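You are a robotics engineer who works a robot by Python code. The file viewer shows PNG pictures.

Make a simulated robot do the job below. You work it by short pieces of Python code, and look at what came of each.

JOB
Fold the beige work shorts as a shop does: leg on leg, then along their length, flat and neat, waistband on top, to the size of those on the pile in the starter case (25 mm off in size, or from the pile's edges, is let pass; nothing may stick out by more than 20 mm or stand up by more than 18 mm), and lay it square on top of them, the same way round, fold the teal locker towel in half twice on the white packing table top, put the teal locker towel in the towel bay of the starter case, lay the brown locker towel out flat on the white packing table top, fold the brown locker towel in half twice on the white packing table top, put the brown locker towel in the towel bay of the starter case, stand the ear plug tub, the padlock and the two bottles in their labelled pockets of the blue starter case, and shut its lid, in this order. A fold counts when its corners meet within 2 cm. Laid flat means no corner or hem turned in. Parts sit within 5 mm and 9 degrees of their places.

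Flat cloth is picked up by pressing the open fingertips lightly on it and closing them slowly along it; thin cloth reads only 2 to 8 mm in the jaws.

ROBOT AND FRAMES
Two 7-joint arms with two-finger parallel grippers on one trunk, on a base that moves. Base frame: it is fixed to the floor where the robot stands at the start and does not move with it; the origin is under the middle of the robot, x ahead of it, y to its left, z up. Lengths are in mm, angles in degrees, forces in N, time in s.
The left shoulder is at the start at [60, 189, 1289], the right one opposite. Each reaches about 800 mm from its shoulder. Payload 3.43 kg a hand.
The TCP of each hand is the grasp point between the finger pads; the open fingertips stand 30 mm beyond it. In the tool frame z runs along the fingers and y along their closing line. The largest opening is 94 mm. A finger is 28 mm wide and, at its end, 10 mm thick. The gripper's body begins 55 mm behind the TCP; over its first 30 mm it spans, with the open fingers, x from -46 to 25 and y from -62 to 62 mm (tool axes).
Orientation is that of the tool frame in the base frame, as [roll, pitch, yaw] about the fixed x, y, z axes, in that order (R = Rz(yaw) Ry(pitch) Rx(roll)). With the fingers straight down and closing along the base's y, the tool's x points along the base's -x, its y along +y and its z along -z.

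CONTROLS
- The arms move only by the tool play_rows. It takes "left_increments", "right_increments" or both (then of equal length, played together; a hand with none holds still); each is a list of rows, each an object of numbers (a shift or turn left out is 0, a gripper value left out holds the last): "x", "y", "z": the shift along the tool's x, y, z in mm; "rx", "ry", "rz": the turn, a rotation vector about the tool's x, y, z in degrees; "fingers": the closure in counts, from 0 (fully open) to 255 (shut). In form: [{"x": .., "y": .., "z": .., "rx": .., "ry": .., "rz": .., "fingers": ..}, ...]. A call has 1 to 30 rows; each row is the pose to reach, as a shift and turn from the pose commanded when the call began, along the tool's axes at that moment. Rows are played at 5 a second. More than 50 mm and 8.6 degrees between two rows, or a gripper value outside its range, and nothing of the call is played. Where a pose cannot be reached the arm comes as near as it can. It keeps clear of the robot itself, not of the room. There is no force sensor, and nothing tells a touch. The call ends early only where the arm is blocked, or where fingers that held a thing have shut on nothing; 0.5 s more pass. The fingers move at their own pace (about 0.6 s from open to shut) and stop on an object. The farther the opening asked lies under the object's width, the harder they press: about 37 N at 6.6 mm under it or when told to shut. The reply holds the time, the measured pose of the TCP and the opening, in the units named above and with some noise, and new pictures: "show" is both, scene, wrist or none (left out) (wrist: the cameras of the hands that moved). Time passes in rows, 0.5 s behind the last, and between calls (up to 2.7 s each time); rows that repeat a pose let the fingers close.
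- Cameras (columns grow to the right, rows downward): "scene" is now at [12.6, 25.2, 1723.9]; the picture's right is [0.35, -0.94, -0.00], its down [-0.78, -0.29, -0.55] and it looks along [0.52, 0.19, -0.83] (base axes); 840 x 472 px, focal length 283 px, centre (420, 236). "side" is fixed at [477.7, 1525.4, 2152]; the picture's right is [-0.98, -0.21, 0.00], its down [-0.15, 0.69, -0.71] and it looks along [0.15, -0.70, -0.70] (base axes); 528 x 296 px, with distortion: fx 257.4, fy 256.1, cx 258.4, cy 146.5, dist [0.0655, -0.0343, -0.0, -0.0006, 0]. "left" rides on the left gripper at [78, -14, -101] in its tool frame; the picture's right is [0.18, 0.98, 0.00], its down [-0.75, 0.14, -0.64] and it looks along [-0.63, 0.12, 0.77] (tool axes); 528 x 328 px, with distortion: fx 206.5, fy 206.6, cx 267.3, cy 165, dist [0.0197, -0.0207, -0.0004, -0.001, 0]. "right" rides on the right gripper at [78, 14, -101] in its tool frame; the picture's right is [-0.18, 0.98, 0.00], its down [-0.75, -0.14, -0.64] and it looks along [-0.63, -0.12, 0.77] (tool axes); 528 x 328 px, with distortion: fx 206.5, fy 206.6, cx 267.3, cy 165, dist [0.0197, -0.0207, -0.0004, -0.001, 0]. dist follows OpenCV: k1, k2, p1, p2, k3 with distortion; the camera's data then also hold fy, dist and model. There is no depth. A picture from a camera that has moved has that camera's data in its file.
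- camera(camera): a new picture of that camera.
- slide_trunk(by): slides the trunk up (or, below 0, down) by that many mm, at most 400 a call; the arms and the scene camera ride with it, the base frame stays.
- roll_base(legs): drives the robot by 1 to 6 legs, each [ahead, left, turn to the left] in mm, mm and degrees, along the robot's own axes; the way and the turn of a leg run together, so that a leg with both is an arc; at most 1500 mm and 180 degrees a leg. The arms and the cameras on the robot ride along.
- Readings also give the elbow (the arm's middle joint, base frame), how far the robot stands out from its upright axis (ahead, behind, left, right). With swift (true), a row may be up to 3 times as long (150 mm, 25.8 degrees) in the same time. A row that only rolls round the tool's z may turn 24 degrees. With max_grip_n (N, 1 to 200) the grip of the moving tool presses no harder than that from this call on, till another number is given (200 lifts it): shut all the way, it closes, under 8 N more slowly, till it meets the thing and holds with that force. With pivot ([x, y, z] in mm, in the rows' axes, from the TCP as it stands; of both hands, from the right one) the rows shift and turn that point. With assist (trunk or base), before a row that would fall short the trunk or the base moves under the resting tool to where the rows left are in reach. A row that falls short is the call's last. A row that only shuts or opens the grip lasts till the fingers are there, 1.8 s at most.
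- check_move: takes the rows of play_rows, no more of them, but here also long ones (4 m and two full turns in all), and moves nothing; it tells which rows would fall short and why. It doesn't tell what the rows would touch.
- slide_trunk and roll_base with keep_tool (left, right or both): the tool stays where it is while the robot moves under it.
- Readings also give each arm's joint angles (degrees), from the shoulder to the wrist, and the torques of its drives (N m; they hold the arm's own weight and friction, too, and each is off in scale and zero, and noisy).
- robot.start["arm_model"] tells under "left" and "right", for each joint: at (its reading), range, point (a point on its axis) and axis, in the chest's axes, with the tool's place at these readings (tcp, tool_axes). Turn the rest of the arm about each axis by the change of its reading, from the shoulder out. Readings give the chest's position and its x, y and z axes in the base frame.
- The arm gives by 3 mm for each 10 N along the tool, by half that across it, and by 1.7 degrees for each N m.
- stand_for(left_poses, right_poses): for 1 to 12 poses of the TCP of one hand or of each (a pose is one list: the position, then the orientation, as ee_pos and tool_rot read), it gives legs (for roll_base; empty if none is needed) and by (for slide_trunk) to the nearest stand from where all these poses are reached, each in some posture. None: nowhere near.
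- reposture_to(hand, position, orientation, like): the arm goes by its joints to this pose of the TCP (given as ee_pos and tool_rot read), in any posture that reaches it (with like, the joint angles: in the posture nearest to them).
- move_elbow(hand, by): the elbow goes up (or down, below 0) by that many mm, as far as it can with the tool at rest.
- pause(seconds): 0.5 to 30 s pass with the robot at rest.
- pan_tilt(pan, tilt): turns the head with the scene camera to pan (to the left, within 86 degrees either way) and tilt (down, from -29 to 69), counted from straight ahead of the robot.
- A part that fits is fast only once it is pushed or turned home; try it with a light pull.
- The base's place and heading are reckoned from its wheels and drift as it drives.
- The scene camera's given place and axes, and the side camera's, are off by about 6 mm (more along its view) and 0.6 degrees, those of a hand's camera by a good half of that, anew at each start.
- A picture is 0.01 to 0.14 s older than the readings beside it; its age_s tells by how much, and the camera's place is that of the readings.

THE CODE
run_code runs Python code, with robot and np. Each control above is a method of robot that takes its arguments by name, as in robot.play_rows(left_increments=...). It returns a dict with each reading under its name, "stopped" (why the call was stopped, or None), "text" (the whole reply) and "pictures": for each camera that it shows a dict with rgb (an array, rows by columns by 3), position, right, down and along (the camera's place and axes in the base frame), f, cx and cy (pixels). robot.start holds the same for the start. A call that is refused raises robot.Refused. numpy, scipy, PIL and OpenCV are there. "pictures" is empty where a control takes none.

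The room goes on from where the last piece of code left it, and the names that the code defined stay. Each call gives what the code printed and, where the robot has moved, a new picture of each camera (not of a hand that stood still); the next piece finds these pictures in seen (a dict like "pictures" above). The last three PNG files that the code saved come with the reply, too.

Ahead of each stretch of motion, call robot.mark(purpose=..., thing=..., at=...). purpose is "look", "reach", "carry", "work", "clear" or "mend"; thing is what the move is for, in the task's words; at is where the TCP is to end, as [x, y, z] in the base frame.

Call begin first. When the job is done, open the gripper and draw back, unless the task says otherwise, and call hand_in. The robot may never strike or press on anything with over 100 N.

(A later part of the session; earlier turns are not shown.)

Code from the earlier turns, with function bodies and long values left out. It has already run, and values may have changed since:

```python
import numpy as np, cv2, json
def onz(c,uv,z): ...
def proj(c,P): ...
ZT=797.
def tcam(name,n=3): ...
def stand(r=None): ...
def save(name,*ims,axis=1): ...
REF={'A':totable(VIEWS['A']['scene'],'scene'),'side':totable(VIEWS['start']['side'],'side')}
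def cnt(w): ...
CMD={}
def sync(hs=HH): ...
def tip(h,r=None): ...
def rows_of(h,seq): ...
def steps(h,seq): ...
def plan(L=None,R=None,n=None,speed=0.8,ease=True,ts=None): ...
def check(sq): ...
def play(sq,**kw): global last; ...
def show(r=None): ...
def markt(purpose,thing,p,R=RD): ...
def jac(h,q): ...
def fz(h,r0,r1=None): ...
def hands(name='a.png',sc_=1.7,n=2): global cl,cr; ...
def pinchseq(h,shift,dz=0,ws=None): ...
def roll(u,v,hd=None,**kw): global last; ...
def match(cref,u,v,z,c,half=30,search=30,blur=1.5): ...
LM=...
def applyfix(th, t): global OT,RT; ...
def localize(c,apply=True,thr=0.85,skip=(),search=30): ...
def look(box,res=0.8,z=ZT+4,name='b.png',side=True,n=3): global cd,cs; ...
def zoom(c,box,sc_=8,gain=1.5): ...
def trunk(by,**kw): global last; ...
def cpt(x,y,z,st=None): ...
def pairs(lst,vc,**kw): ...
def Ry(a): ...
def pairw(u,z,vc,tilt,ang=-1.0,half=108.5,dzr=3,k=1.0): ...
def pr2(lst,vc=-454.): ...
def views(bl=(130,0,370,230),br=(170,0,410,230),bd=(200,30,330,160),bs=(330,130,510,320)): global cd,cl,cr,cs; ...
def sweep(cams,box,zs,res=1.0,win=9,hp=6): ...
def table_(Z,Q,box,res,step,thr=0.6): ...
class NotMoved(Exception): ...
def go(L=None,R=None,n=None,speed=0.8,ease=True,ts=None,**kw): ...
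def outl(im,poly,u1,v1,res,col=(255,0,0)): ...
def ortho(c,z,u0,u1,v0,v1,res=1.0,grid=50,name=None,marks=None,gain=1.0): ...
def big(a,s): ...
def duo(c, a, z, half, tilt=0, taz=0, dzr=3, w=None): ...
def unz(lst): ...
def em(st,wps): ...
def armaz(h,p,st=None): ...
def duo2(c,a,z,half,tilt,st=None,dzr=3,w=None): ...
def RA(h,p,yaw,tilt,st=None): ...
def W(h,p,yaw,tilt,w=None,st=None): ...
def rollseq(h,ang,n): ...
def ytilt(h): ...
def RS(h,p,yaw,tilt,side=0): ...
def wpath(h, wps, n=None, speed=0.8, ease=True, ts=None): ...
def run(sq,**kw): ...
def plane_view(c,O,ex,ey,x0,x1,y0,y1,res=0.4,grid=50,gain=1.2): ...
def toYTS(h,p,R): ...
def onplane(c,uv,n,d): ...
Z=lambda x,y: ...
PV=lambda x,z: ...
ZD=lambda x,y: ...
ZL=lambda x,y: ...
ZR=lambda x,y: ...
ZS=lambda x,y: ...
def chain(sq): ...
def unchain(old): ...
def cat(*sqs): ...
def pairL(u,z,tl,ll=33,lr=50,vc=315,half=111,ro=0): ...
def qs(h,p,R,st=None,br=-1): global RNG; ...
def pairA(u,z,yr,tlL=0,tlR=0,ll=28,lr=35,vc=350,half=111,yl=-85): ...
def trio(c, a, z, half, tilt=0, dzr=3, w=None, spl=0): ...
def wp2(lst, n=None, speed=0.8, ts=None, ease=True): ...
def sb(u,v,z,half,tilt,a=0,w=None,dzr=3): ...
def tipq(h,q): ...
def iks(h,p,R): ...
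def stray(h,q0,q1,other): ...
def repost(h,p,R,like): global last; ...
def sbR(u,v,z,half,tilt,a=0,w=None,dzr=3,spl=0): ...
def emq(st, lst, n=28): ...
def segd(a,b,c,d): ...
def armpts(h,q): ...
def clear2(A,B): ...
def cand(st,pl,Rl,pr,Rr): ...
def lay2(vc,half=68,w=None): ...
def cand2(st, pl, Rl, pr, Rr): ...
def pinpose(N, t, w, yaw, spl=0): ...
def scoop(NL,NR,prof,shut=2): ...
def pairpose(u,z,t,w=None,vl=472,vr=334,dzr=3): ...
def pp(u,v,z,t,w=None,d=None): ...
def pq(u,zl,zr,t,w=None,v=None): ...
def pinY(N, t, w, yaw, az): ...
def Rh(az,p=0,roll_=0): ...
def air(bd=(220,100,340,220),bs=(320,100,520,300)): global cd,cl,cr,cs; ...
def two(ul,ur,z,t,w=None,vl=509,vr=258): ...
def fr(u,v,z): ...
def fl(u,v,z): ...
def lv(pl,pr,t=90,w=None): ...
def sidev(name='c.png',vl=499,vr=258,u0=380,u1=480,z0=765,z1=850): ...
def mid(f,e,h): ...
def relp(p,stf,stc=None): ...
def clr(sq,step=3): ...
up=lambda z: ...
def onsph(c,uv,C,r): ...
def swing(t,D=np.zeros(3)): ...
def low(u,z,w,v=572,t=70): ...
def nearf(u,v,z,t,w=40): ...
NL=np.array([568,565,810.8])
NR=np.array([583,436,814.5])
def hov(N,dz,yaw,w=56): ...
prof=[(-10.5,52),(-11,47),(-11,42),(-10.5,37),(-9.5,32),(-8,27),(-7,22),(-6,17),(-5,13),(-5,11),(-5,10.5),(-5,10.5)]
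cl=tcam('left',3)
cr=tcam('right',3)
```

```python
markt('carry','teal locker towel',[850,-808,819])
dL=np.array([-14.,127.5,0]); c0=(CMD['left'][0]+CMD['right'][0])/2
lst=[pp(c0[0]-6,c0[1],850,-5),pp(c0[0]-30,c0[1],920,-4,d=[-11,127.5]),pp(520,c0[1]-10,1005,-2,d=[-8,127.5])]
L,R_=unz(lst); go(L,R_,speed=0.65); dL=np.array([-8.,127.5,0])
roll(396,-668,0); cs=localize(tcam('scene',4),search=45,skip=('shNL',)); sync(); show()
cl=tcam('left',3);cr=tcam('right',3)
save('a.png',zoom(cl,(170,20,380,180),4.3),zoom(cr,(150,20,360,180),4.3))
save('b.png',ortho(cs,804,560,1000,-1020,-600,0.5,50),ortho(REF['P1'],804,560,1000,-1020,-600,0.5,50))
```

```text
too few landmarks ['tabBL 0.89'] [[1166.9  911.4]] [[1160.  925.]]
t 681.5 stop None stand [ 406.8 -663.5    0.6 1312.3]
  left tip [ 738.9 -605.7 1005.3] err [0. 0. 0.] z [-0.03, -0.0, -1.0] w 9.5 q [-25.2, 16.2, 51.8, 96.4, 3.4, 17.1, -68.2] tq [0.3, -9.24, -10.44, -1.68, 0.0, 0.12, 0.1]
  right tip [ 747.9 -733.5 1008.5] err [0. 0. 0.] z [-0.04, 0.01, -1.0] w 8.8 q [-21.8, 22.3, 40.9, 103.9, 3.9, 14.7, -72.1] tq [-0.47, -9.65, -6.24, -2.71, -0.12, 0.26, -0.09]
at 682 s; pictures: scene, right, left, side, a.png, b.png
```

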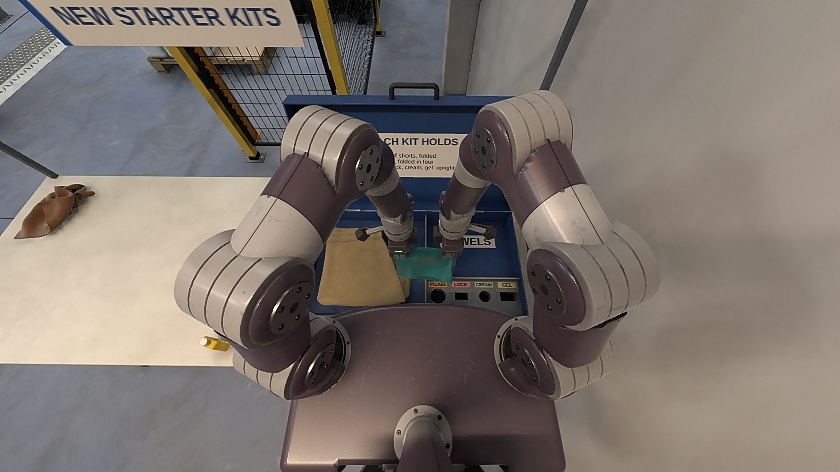

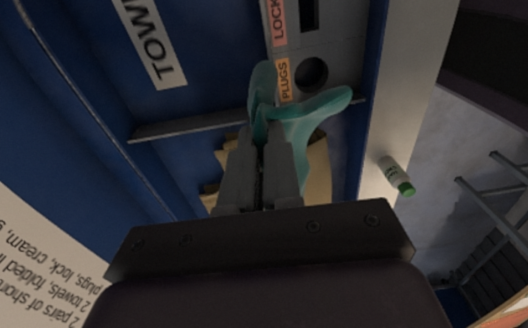

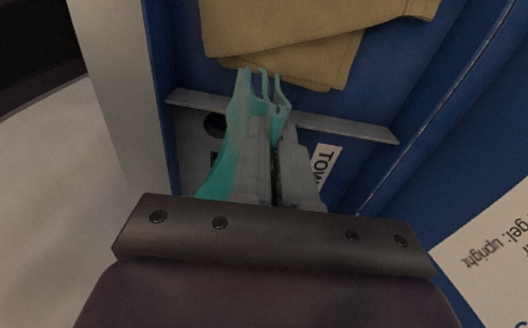

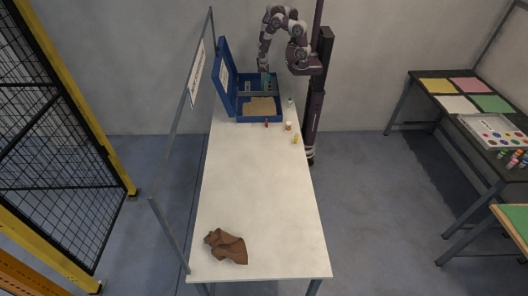

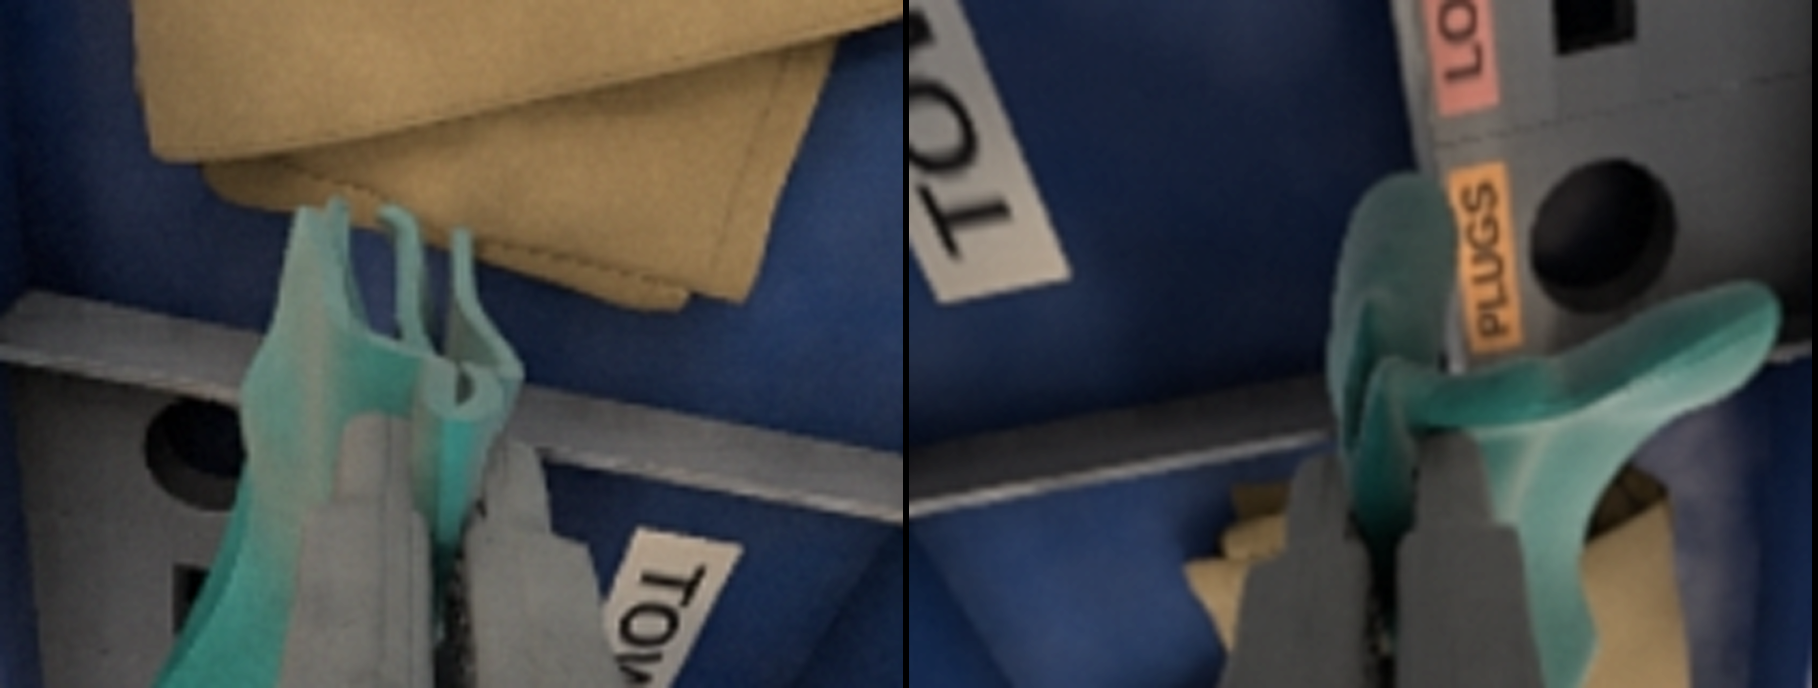

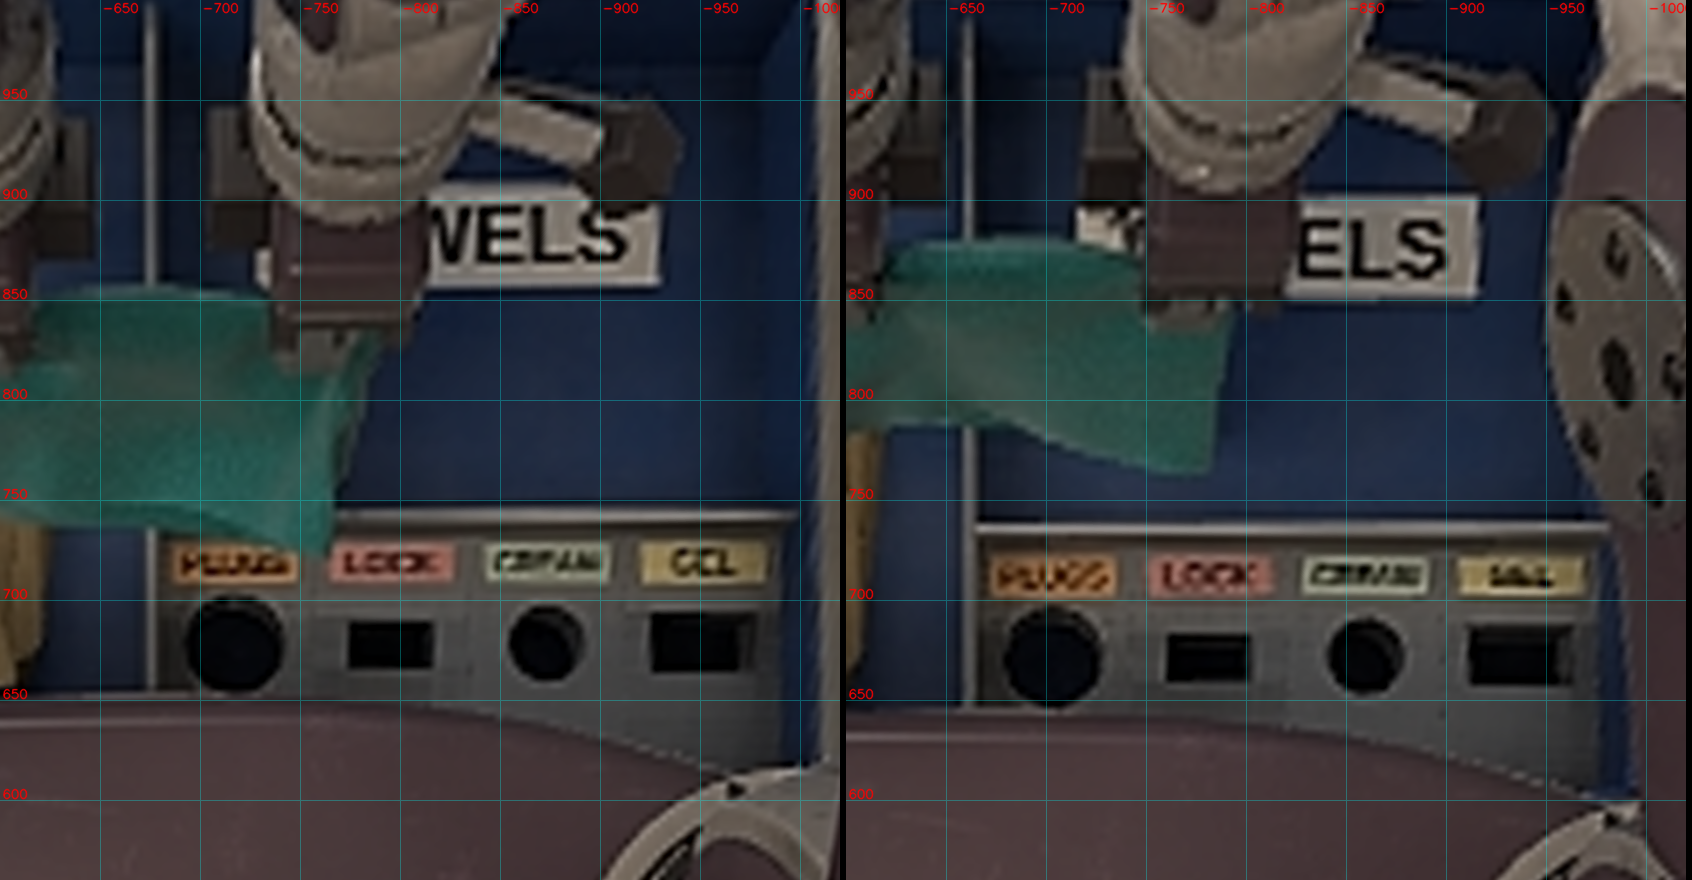

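```python
ZTR=838
for n,(u,v) in {'lbLock':(712,-782),'lbGel':(713,-938),'lbCream':(712,-860),'pkCream':(672,-860),'pkLock':(671,-781)}.items():
    uv=proj(REF['P1'],[u,v,804]); p=onz(REF['P1'],np.array(uv),ZTR); LM[n]=('P1',float(p[0]),float(p[1]),ZTR); print(n,p)
cs=localize(tcam('scene',4),search=30,skip=('shNL',)); sync(); show()
cr=tcam('right',3); cl=tcam('left',3)
print([onsph(cr,np.array(uv),tip('right')+[0,-15,0],r) for uv,r in [((350,92),80),((350,92),95),((264,62),90)]])
print([onsph(cl,np.array(uv),tip('left')+[0,15,0],r) for uv,r in [((241,68),85),((249,66),98),((260,68),98),((277,74),88)]])
```

```text
lbLock [ 701.  -777.9  838. ]
lbGel [ 702.  -928.3  838. ]
lbCream [ 701.  -853.1  838. ]
pkCream [ 662.5 -853.1  838. ]
pkLock [ 661.5 -776.9  838. ]
fix deg 0.02 [-6.5 13. ] [('tabBL 0.88', [-0.1, -0.4]), ('lbLock 0.86', [-0.1, -0.2]), ('lbGel 0.91', [0.0, 0.0]), ('lbCream 0.96', [0.2, 0.1]), ('pkCream 0.99', [-0.2, 0.3]), ('pkLock 0.99', [0.2, 0.2])]
t 681.5 stop None stand [ 400.3 -650.5    0.6 1312.3]
  left tip [ 732.4 -592.6 1005.3] err [0. 0. 0.] z [-0.03, -0.0, -1.0] w 9.5 q [-25.2, 16.2, 51.8, 96.4, 3.4, 17.1, -68.2] tq [0.3, -9.24, -10.44, -1.68, 0.0, 0.12, 0.1]
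  right tip [ 741.4 -720.3 1008.5] err [0. 0. 0.] z [-0.04, 0.01, -1.0] w 8.8 q [-21.8, 22.3, 40.9, 103.9, 3.9, 14.7, -72.1] tq [-0.47, -9.65, -6.24, -2.71, -0.12, 0.26, -0.09]
[array([ 669.9, -722.6,  974.9]), array([ 663.6, -715. ,  958. ]), array([ 735.4, -743.8,  919.1])]
[array([ 701.9, -576. ,  926. ]), array([ 708.4, -577.1,  910.3]), array([ 719.7, -577.3,  908.1]), array([ 737.7, -576.9,  917.5])]
at 682 s; pictures: none, as the robot has not moved
```

```python
vb=-797
path=[(725,-730,995,-4),(697,-785,962,-9),(698,vb,938,-11),(722,vb,915,-10),(755,vb,895,-9),(795,vb,872,-8),(830,vb,843,-7),(853,vb,821,-6)]
st=stand()
for p in path:
    A,B=pp(*p); print(p,cand(st,A[0],A[1],B[0],B[1]))
L,R_=unz([pp(*p) for p in path]); sq=plan(L,R_,speed=0.5); print(len(sq['left']),check(sq))
```

```text
(725, -730, 995, -4) ([-37.0, 23.0, 50.0, 87.0, 6.0, 23.0, -60.0], [-8.0, 23.0, 41.0, 108.0, 3.0, 11.0, -84.0], np.int64(128))
(697, -785, 962, -9) ([-44.0, 32.0, 51.0, 75.0, 13.0, 29.0, -58.0], [3.0, 26.0, 48.0, 103.0, -2.0, 11.0, -90.0], np.int64(128))
(698, -797, 938, -11) ([-44.0, 38.0, 52.0, 68.0, 15.0, 31.0, -59.0], [5.0, 35.0, 43.0, 102.0, -4.0, 11.0, -90.0], np.int64(128))
(722, -797, 915, -10) ([-43.0, 44.0, 52.0, 60.0, 13.0, 32.0, -59.0], [5.0, 41.0, 42.0, 96.0, -4.0, 12.0, -91.0], np.int64(128))
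(755, -797, 895, -9) ([-40.0, 52.0, 45.0, 56.0, 10.0, 34.0, -60.0], [4.0, 47.0, 41.0, 87.0, -2.0, 15.0, -91.0], np.int64(128))
(795, -797, 872, -8) ([-37.0, 61.0, 44.0, 42.0, 8.0, 39.0, -60.0], [4.0, 52.0, 41.0, 74.0, -1.0, 20.0, -92.0], np.int64(128))
(830, -797, 843, -7) ([-35.0, 76.0, 29.0, 39.0, 6.0, 41.0, -60.0], [4.0, 61.0, 39.0, 62.0, -1.0, 24.0, -92.0], np.int64(128))
(853, -797, 821, -6) ([-34.0, 88.0, 18.0, 36.0, 5.0, 44.0, -60.0], [4.0, 67.0, 40.0, 50.0, -1.0, 28.0, -92.0], np.int64(127))
21 every row is in reach
at 682 s; pictures: scene, side
```

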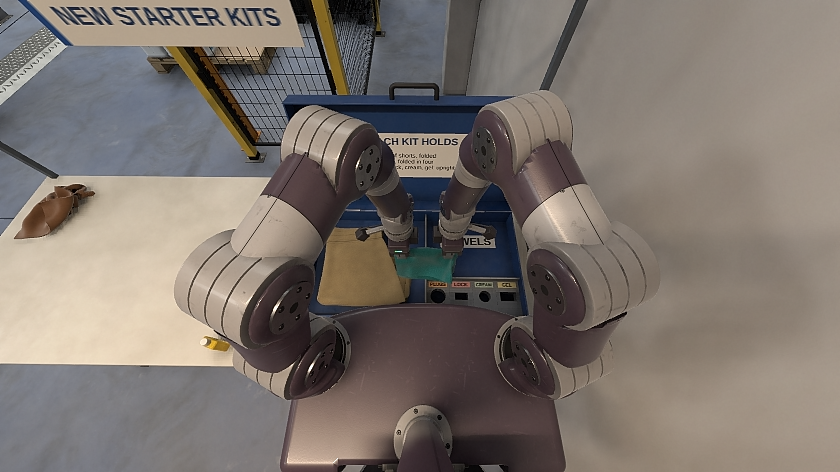

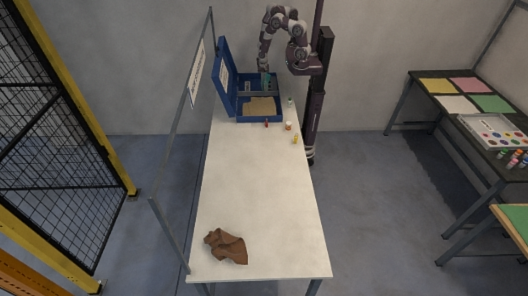

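```python
path[-1]=(853,vb,823,-6)
L,R_=unz([pp(*p) for p in path]); go(L,R_,speed=0.5); show()
cl=tcam('left',4);cr=tcam('right',4); cs=tcam('scene',4)
save('a.png',zoom(cl,(110,50,320,190),4.3,1.8),zoom(cr,(210,50,420,190),4.3,1.8))
save('c.png',ortho(cl,ZT+23,720,900,-790,-670,0.2,10,gain=1.6),ortho(cr,ZT+26,720,900,-930,-810,0.2,10,gain=1.6))
save('b.png',ortho(cs,818,700,940,-970,-650,0.35,50,gain=1.6))
```

```text
t 687.1 stop None stand [ 400.3 -650.1    0.6 1312.3]
  left tip [ 848.1 -732.2  822.9] err [-0.9  1.  -0.1] z [-0.1, -0.0, -0.99] w 9.5 q [-33.7, 84.7, 21.4, 35.9, 4.9, 42.9, -60.6] tq [-1.07, -16.7, -11.28, -2.76, -0.09, -0.06, 0.12]
  right tip [ 857.1 -859.4  827.3] err [0.1 1.4 1.3] z [-0.11, -0.01, -0.99] w 8.8 q [3.2, 69.5, 30.6, 60.7, -1.5, 25.3, -91.2] tq [0.02, -14.11, -6.11, -2.98, -0.15, -0.04, 0.03]
at 687 s; pictures: scene, right, left, side, a.png, c.png, b.png
```

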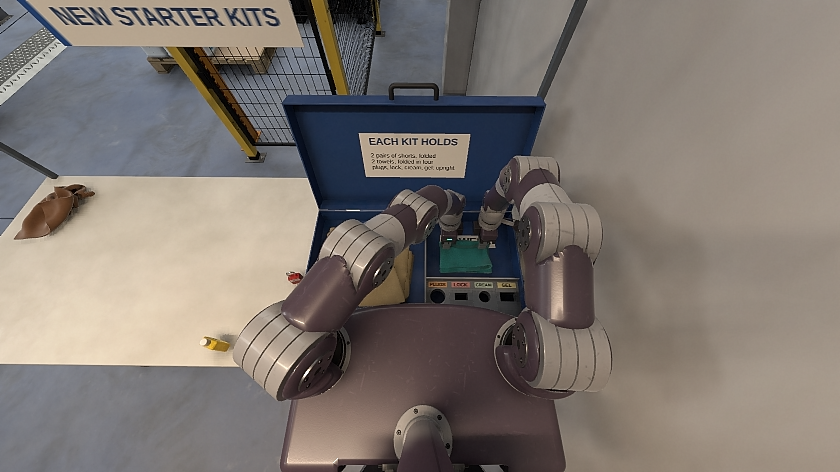

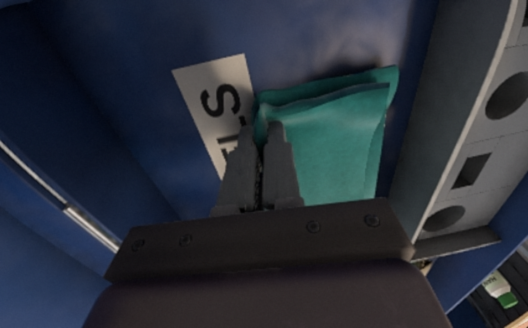

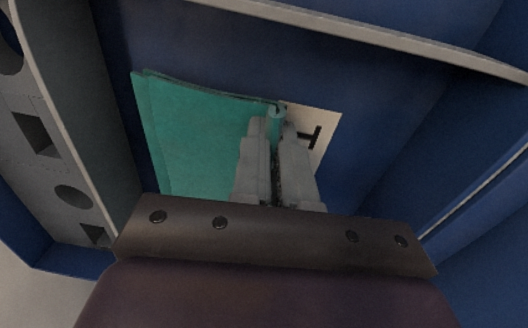

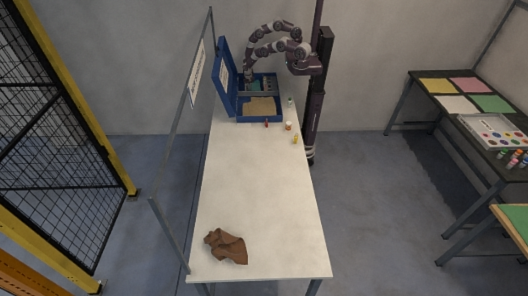

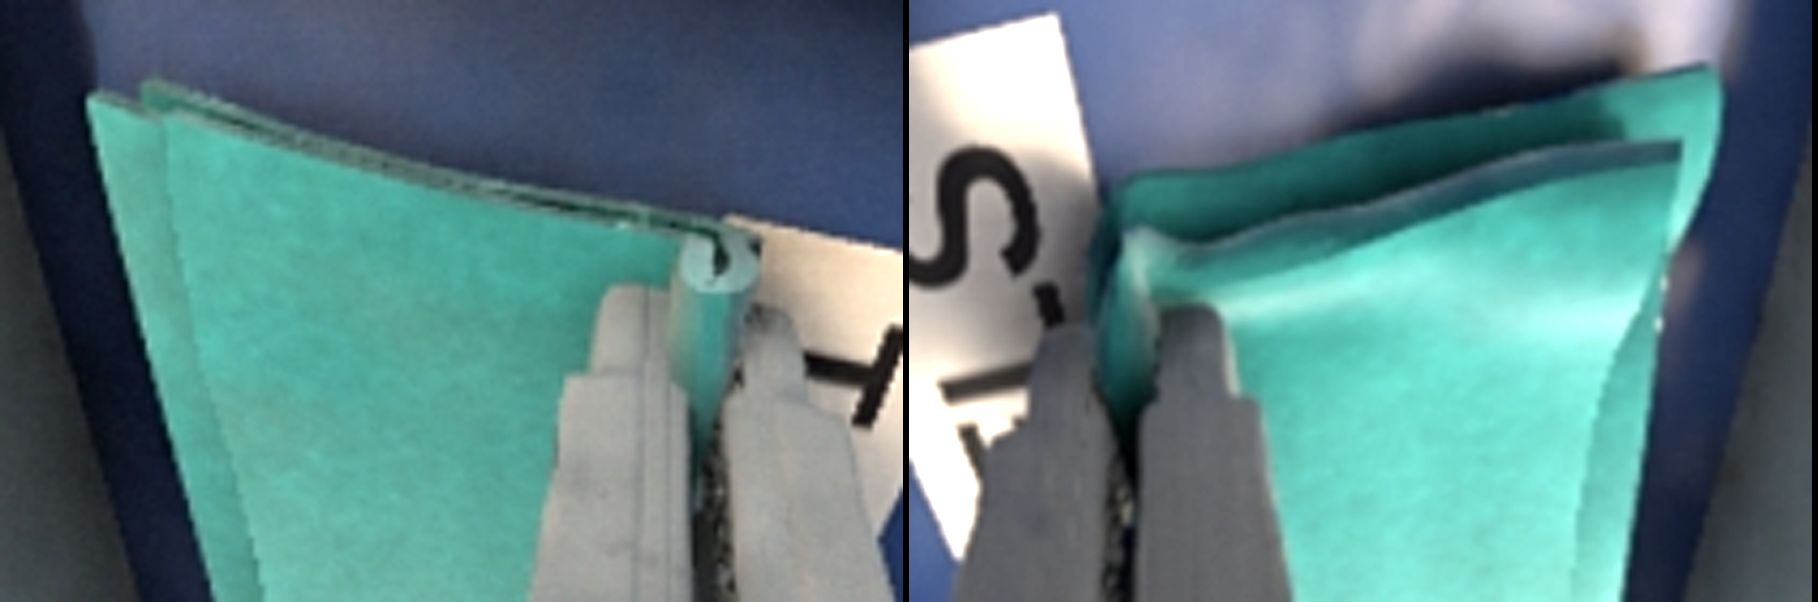

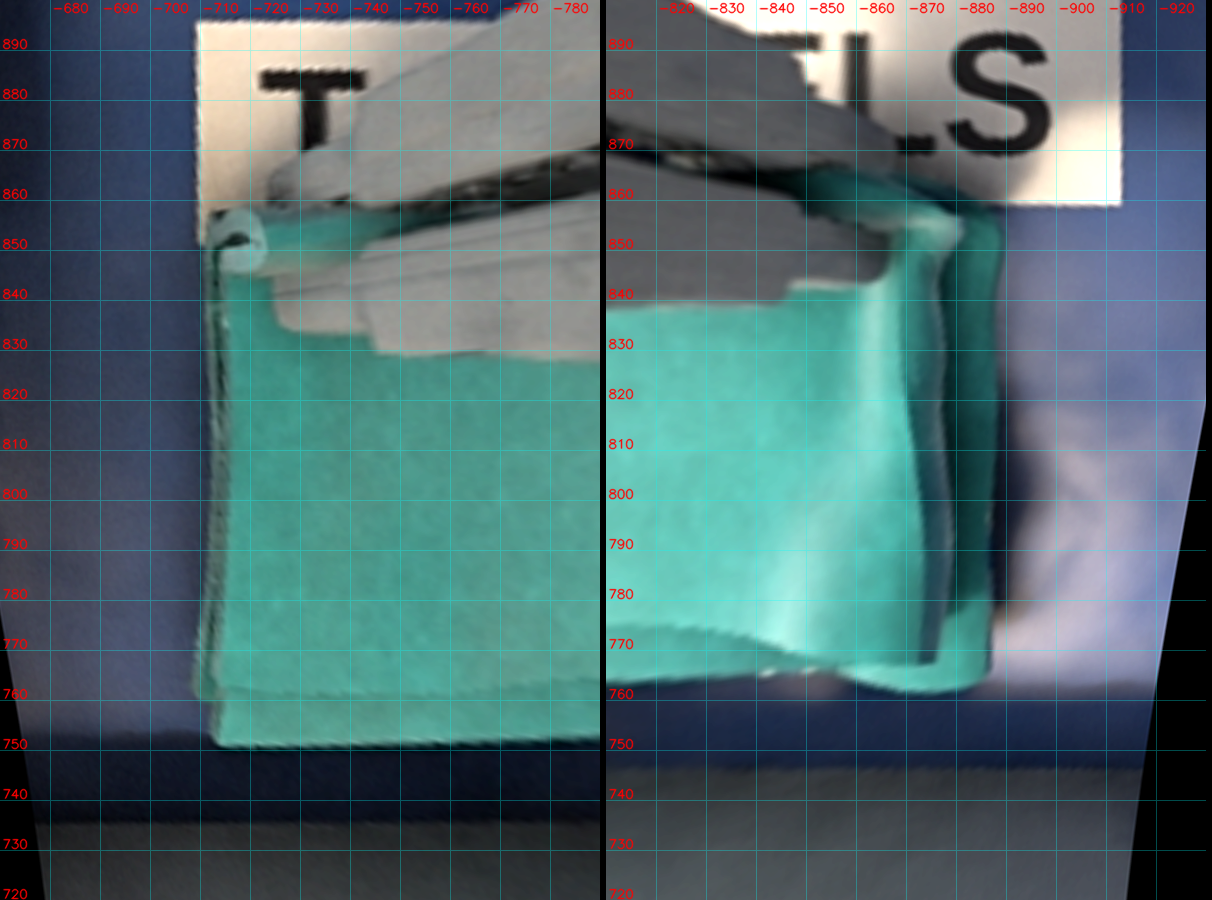

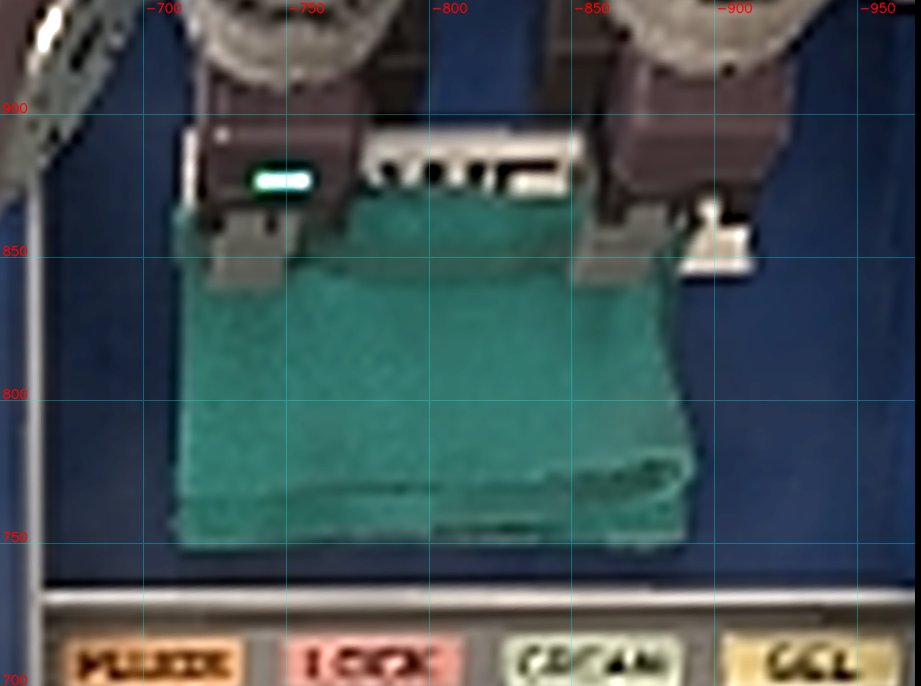

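```python
markt('clear','teal locker towel',[850,vb,930])
lst=[pp(856,vb,825,-6,17),pp(861,vb,827,-6,27),pp(867,vb,830,-6,37),pp(874,vb,835,-5,44),pp(882,vb,843,-4,46),pp(887,vb,856,-3,46),pp(884,vb,876,-2,46),pp(868,vb+5,902,-2,46),pp(842,vb+12,925,-2,46),pp(815,vb+18,940,-2,46),pp(800,vb+22,946,-2,46)]
L,R_=unz(lst); run({'left':L,'right':R_}); show()
cl=tcam('left',4);cr=tcam('right',4); cs=tcam('scene',4)
save('a.png',zoom(cl,(190,50,360,170),5.3,1.8),zoom(cr,(170,50,340,170),5.3,1.8))
save('c.png',ortho(cl,ZT+23,720,920,-790,-670,0.22,10,gain=1.6),ortho(cr,ZT+26,720,920,-930,-810,0.22,10,gain=1.6))
save('b.png',ortho(cs,818,700,940,-970,-650,0.35,50,gain=1.6))
```

```text
t 689.8 stop None stand [ 400.3 -650.1    0.6 1312.4]
  left tip [ 795.6 -709.9  946.6] err [-0.4  1.4  0.6] z [-0.03, 0.0, -1.0] w 44.5 q [-36.4, 44.1, 40.5, 68.3, 2.0, 28.7, -56.1] tq [0.04, -13.18, -11.83, -2.27, 0.12, 0.1, 0.0]
  right tip [ 803.8 -838.4  949.6] err [-0.2  0.4  0.6] z [-0.03, 0.0, -1.0] w 46.9 q [0.5, 36.2, 41.1, 89.9, 0.2, 14.6, -90.1] tq [-0.8, -11.66, -6.25, -2.61, -0.12, 0.15, -0.05]
at 690 s; pictures: scene, right, left, side, a.png, c.png, b.png
```

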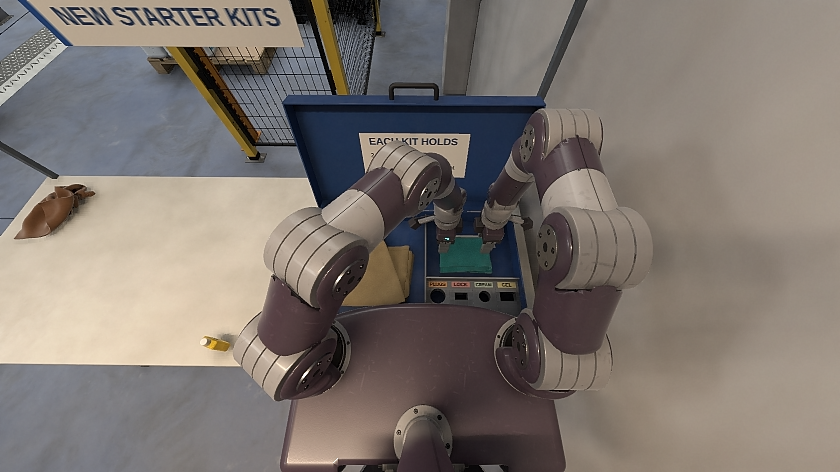

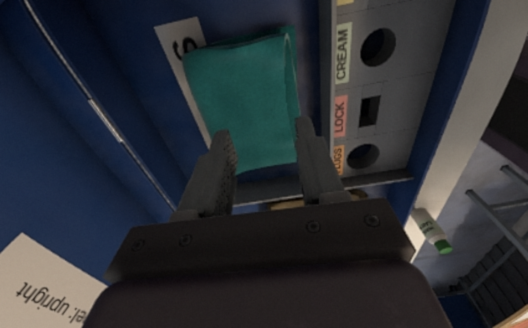

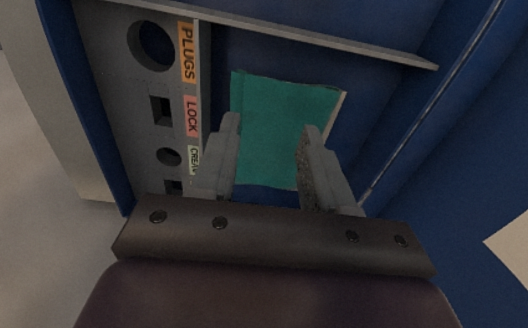

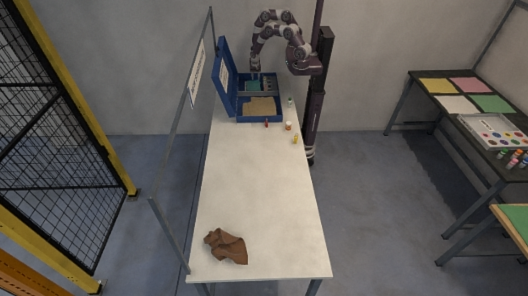

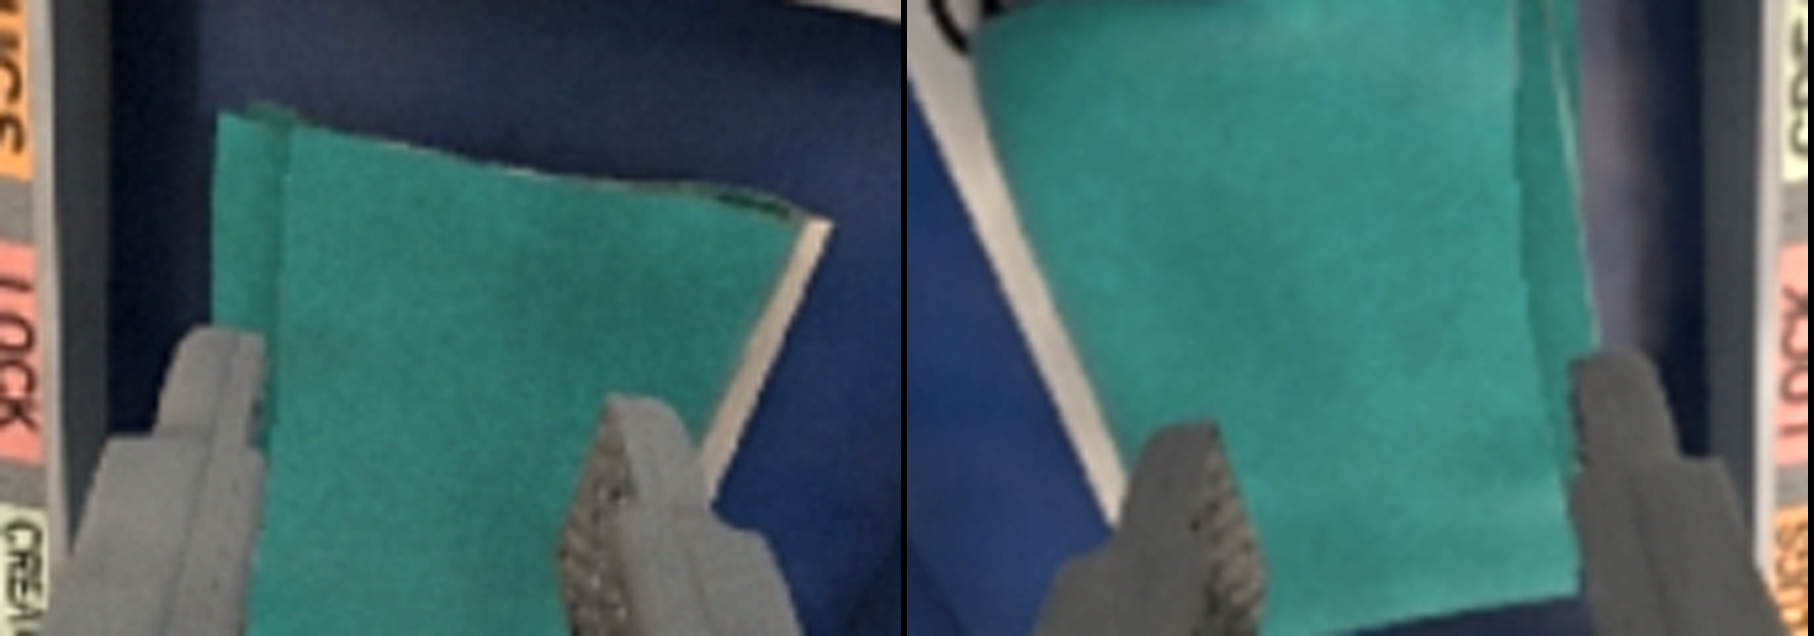

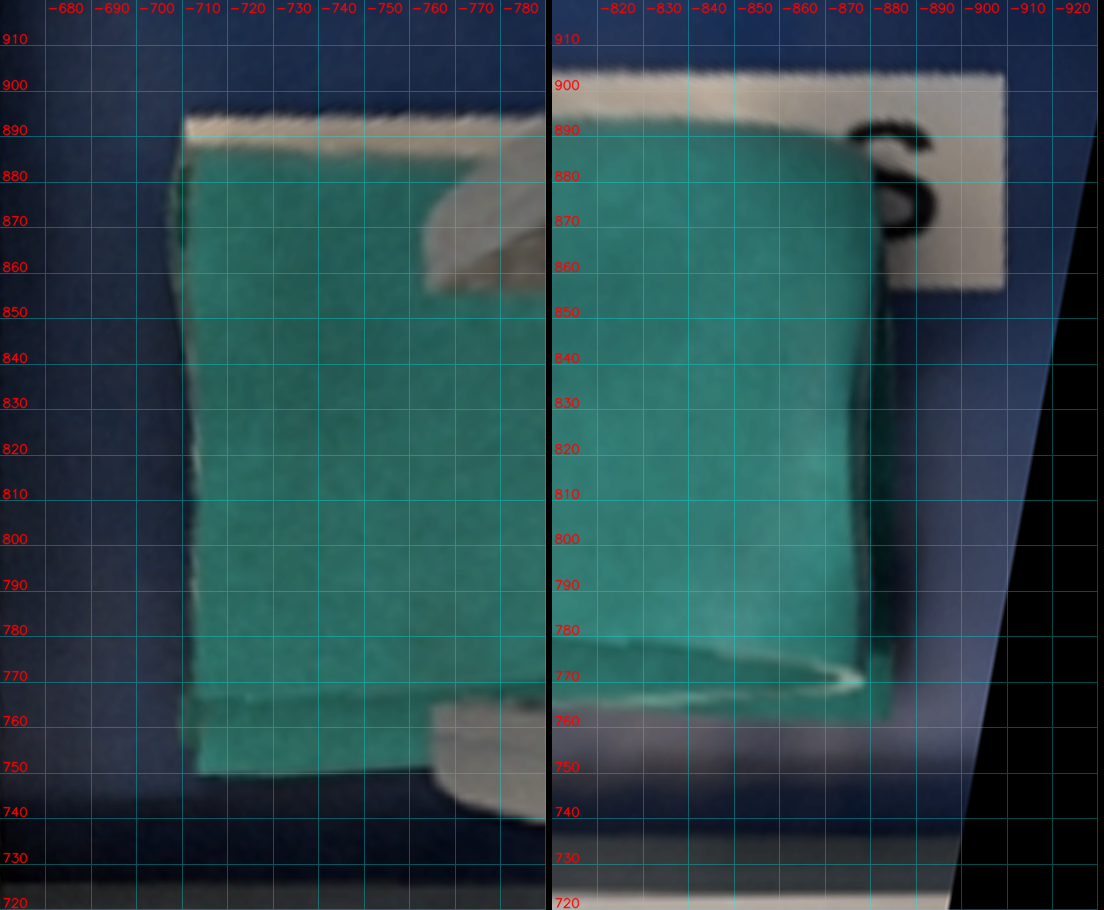

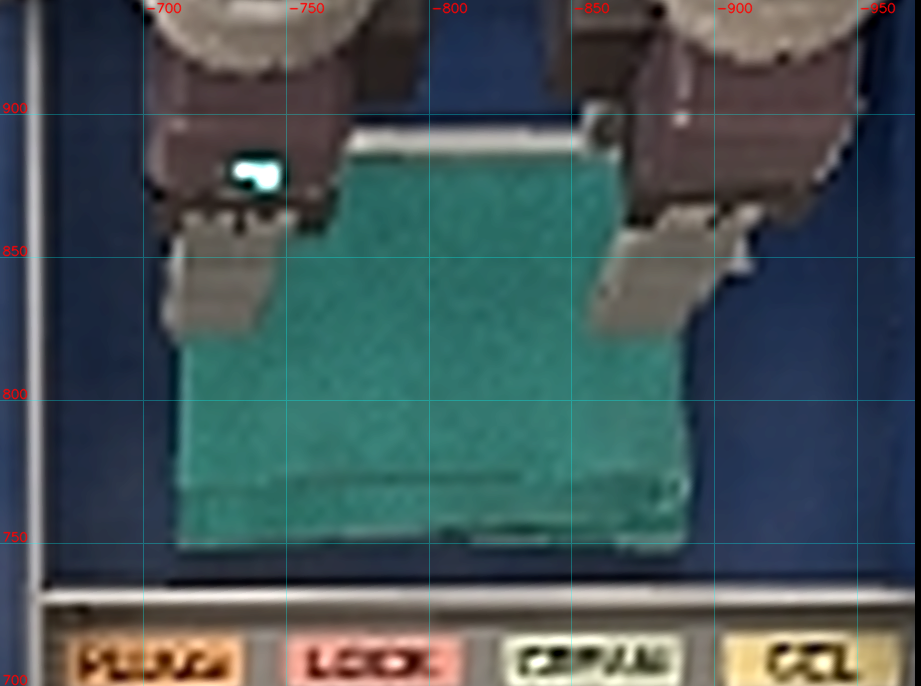

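```python
print(stand(), {k:(np.round(REF[k]['position']).tolist()) for k in REF})
box=(750,1170,560,940)
cd=tcam('side',4)
save('a.png',ortho(REF['F'],ZT+5,*box,0.5,50),ortho(cd,ZT+5,*box,0.5,50))
save('b.png',big(REF['F']['rgb'],2))
save('c.png',big(cd['rgb'],3))
```

```text
[ 400.3 -650.1    0.6 1312.4] {'A': [435.0, -24.0, 1598.0], 'side': [819.0, 1375.0, 2154.0], 'start': [24.0, 25.0, 1716.0], 'B': [429.0, -276.0, 1598.0], 'C': [359.0, 33.0, 1649.0], 'D': [365.0, -440.0, 1649.0], 'D2': [365.0, -440.0, 1652.0], 'E': [343.0, 508.0, 1652.0], 'F': [346.0, 505.0, 1653.0], 'Fr': [771.0, 829.0, 1120.0], 'Fs': [819.0, 1375.0, 2154.0], 'P1': [407.0, -667.0, 1750.0], 'P1l': [743.0, -531.0, 1143.0], 'P1r': [744.0, -821.0, 1144.0], 'P2': [406.0, -668.0, 1750.0], 'P2l': [690.0, -665.0, 1078.0], 'P2r': [694.0, -954.0, 1078.0]}
at 690 s; pictures: a.png, b.png, c.png
```

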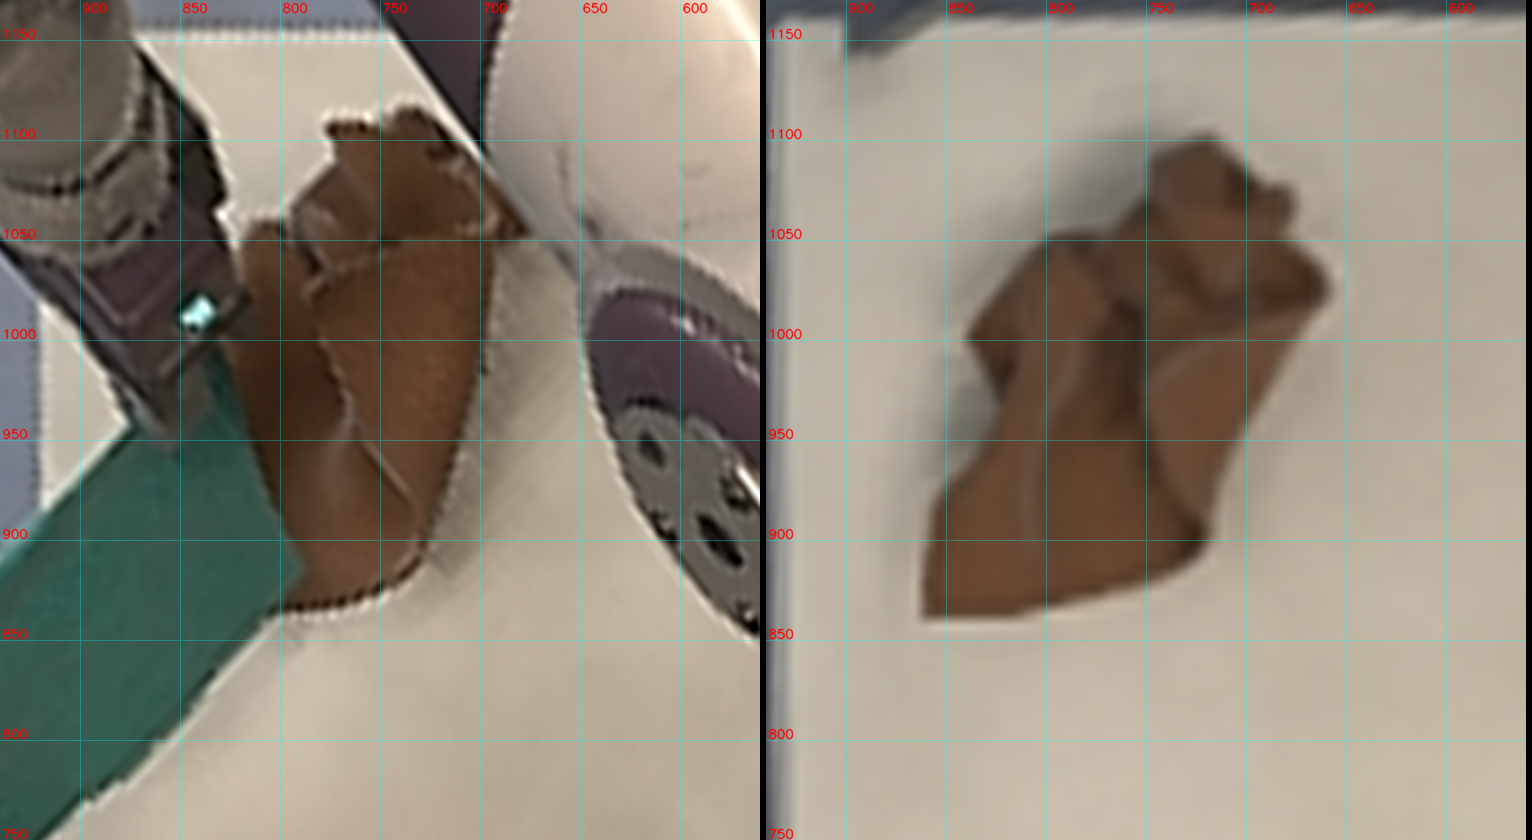

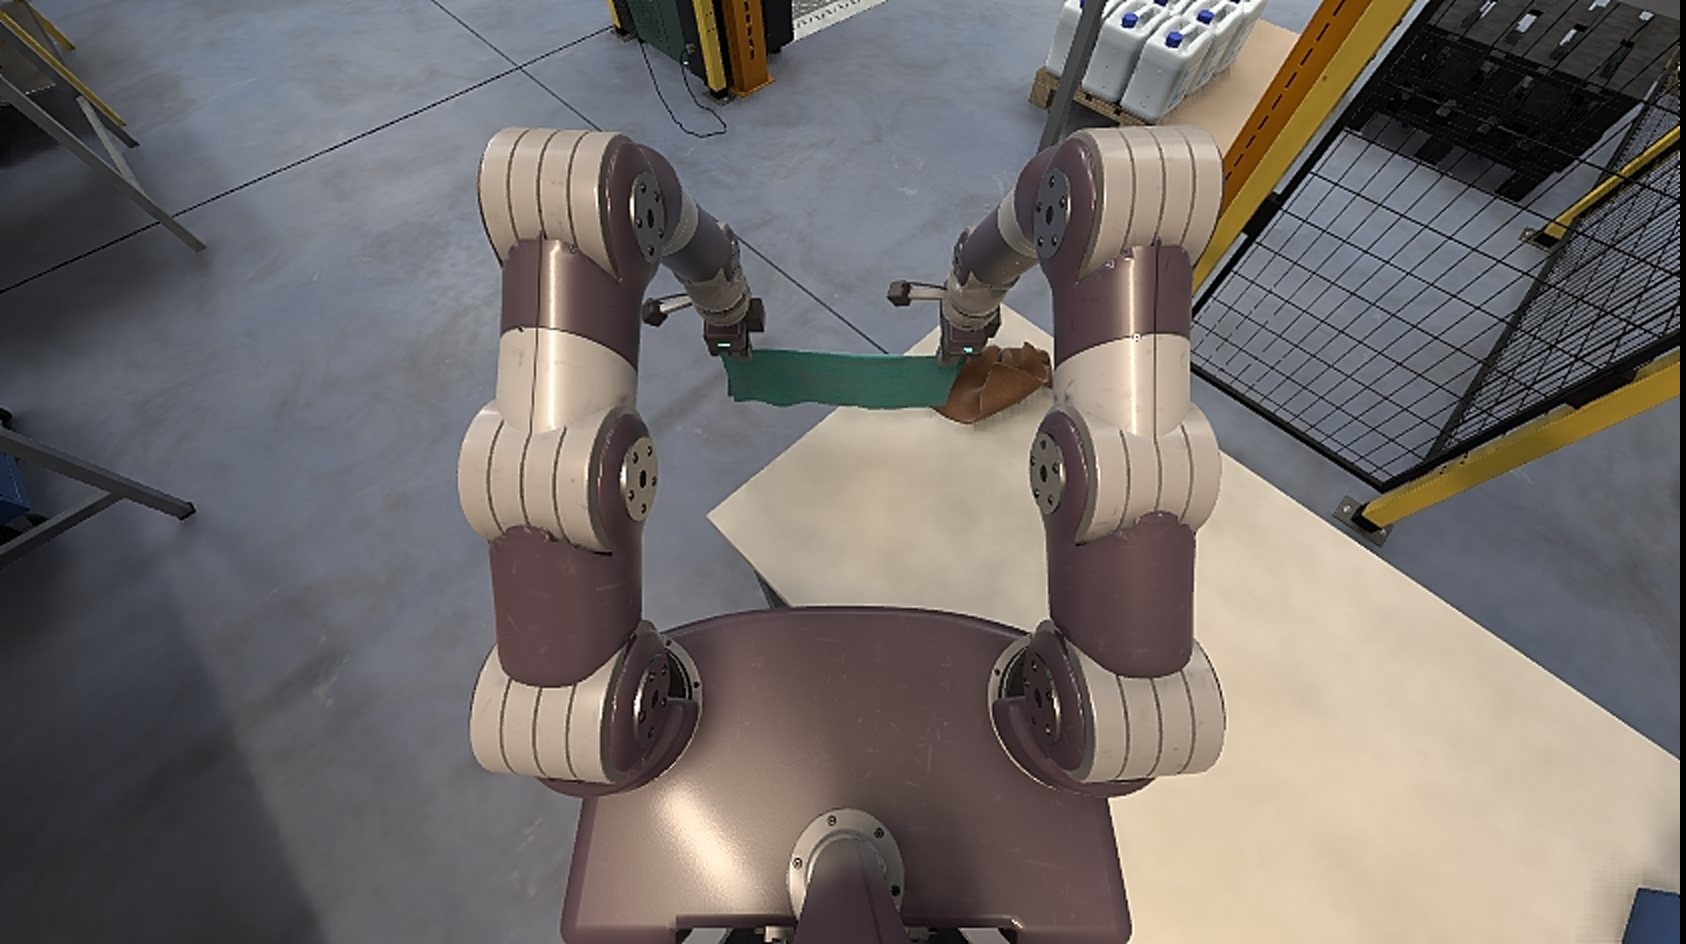

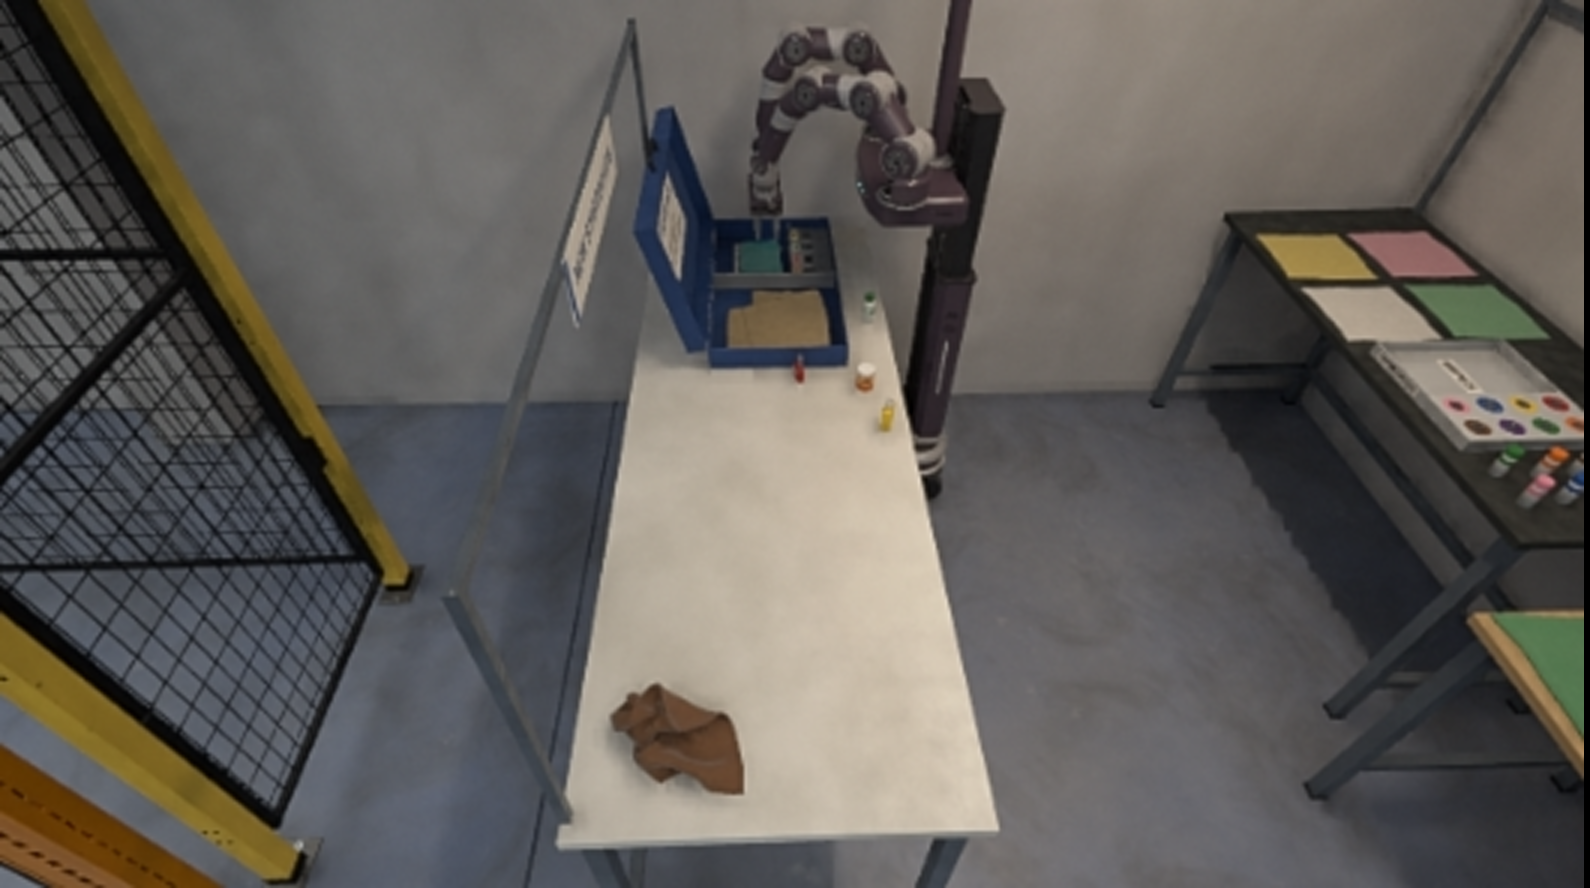

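```python
save('a.png',big(REF['Fr']['rgb'],3))
save('b.png',ortho(REF['Fr'],ZT+5,780,1170,580,940,0.4,50,gain=1.4))
save('c.png',zoom(REF['E'],(300,100,560,300),6,1.3))
print(REF['Fr']['along'],REF['Fr']['down'])
```

```text
[ 0.5 -0.4 -0.8] [ 0.4 -0.7  0.6]
at 690 s; pictures: a.png, b.png, c.png
```

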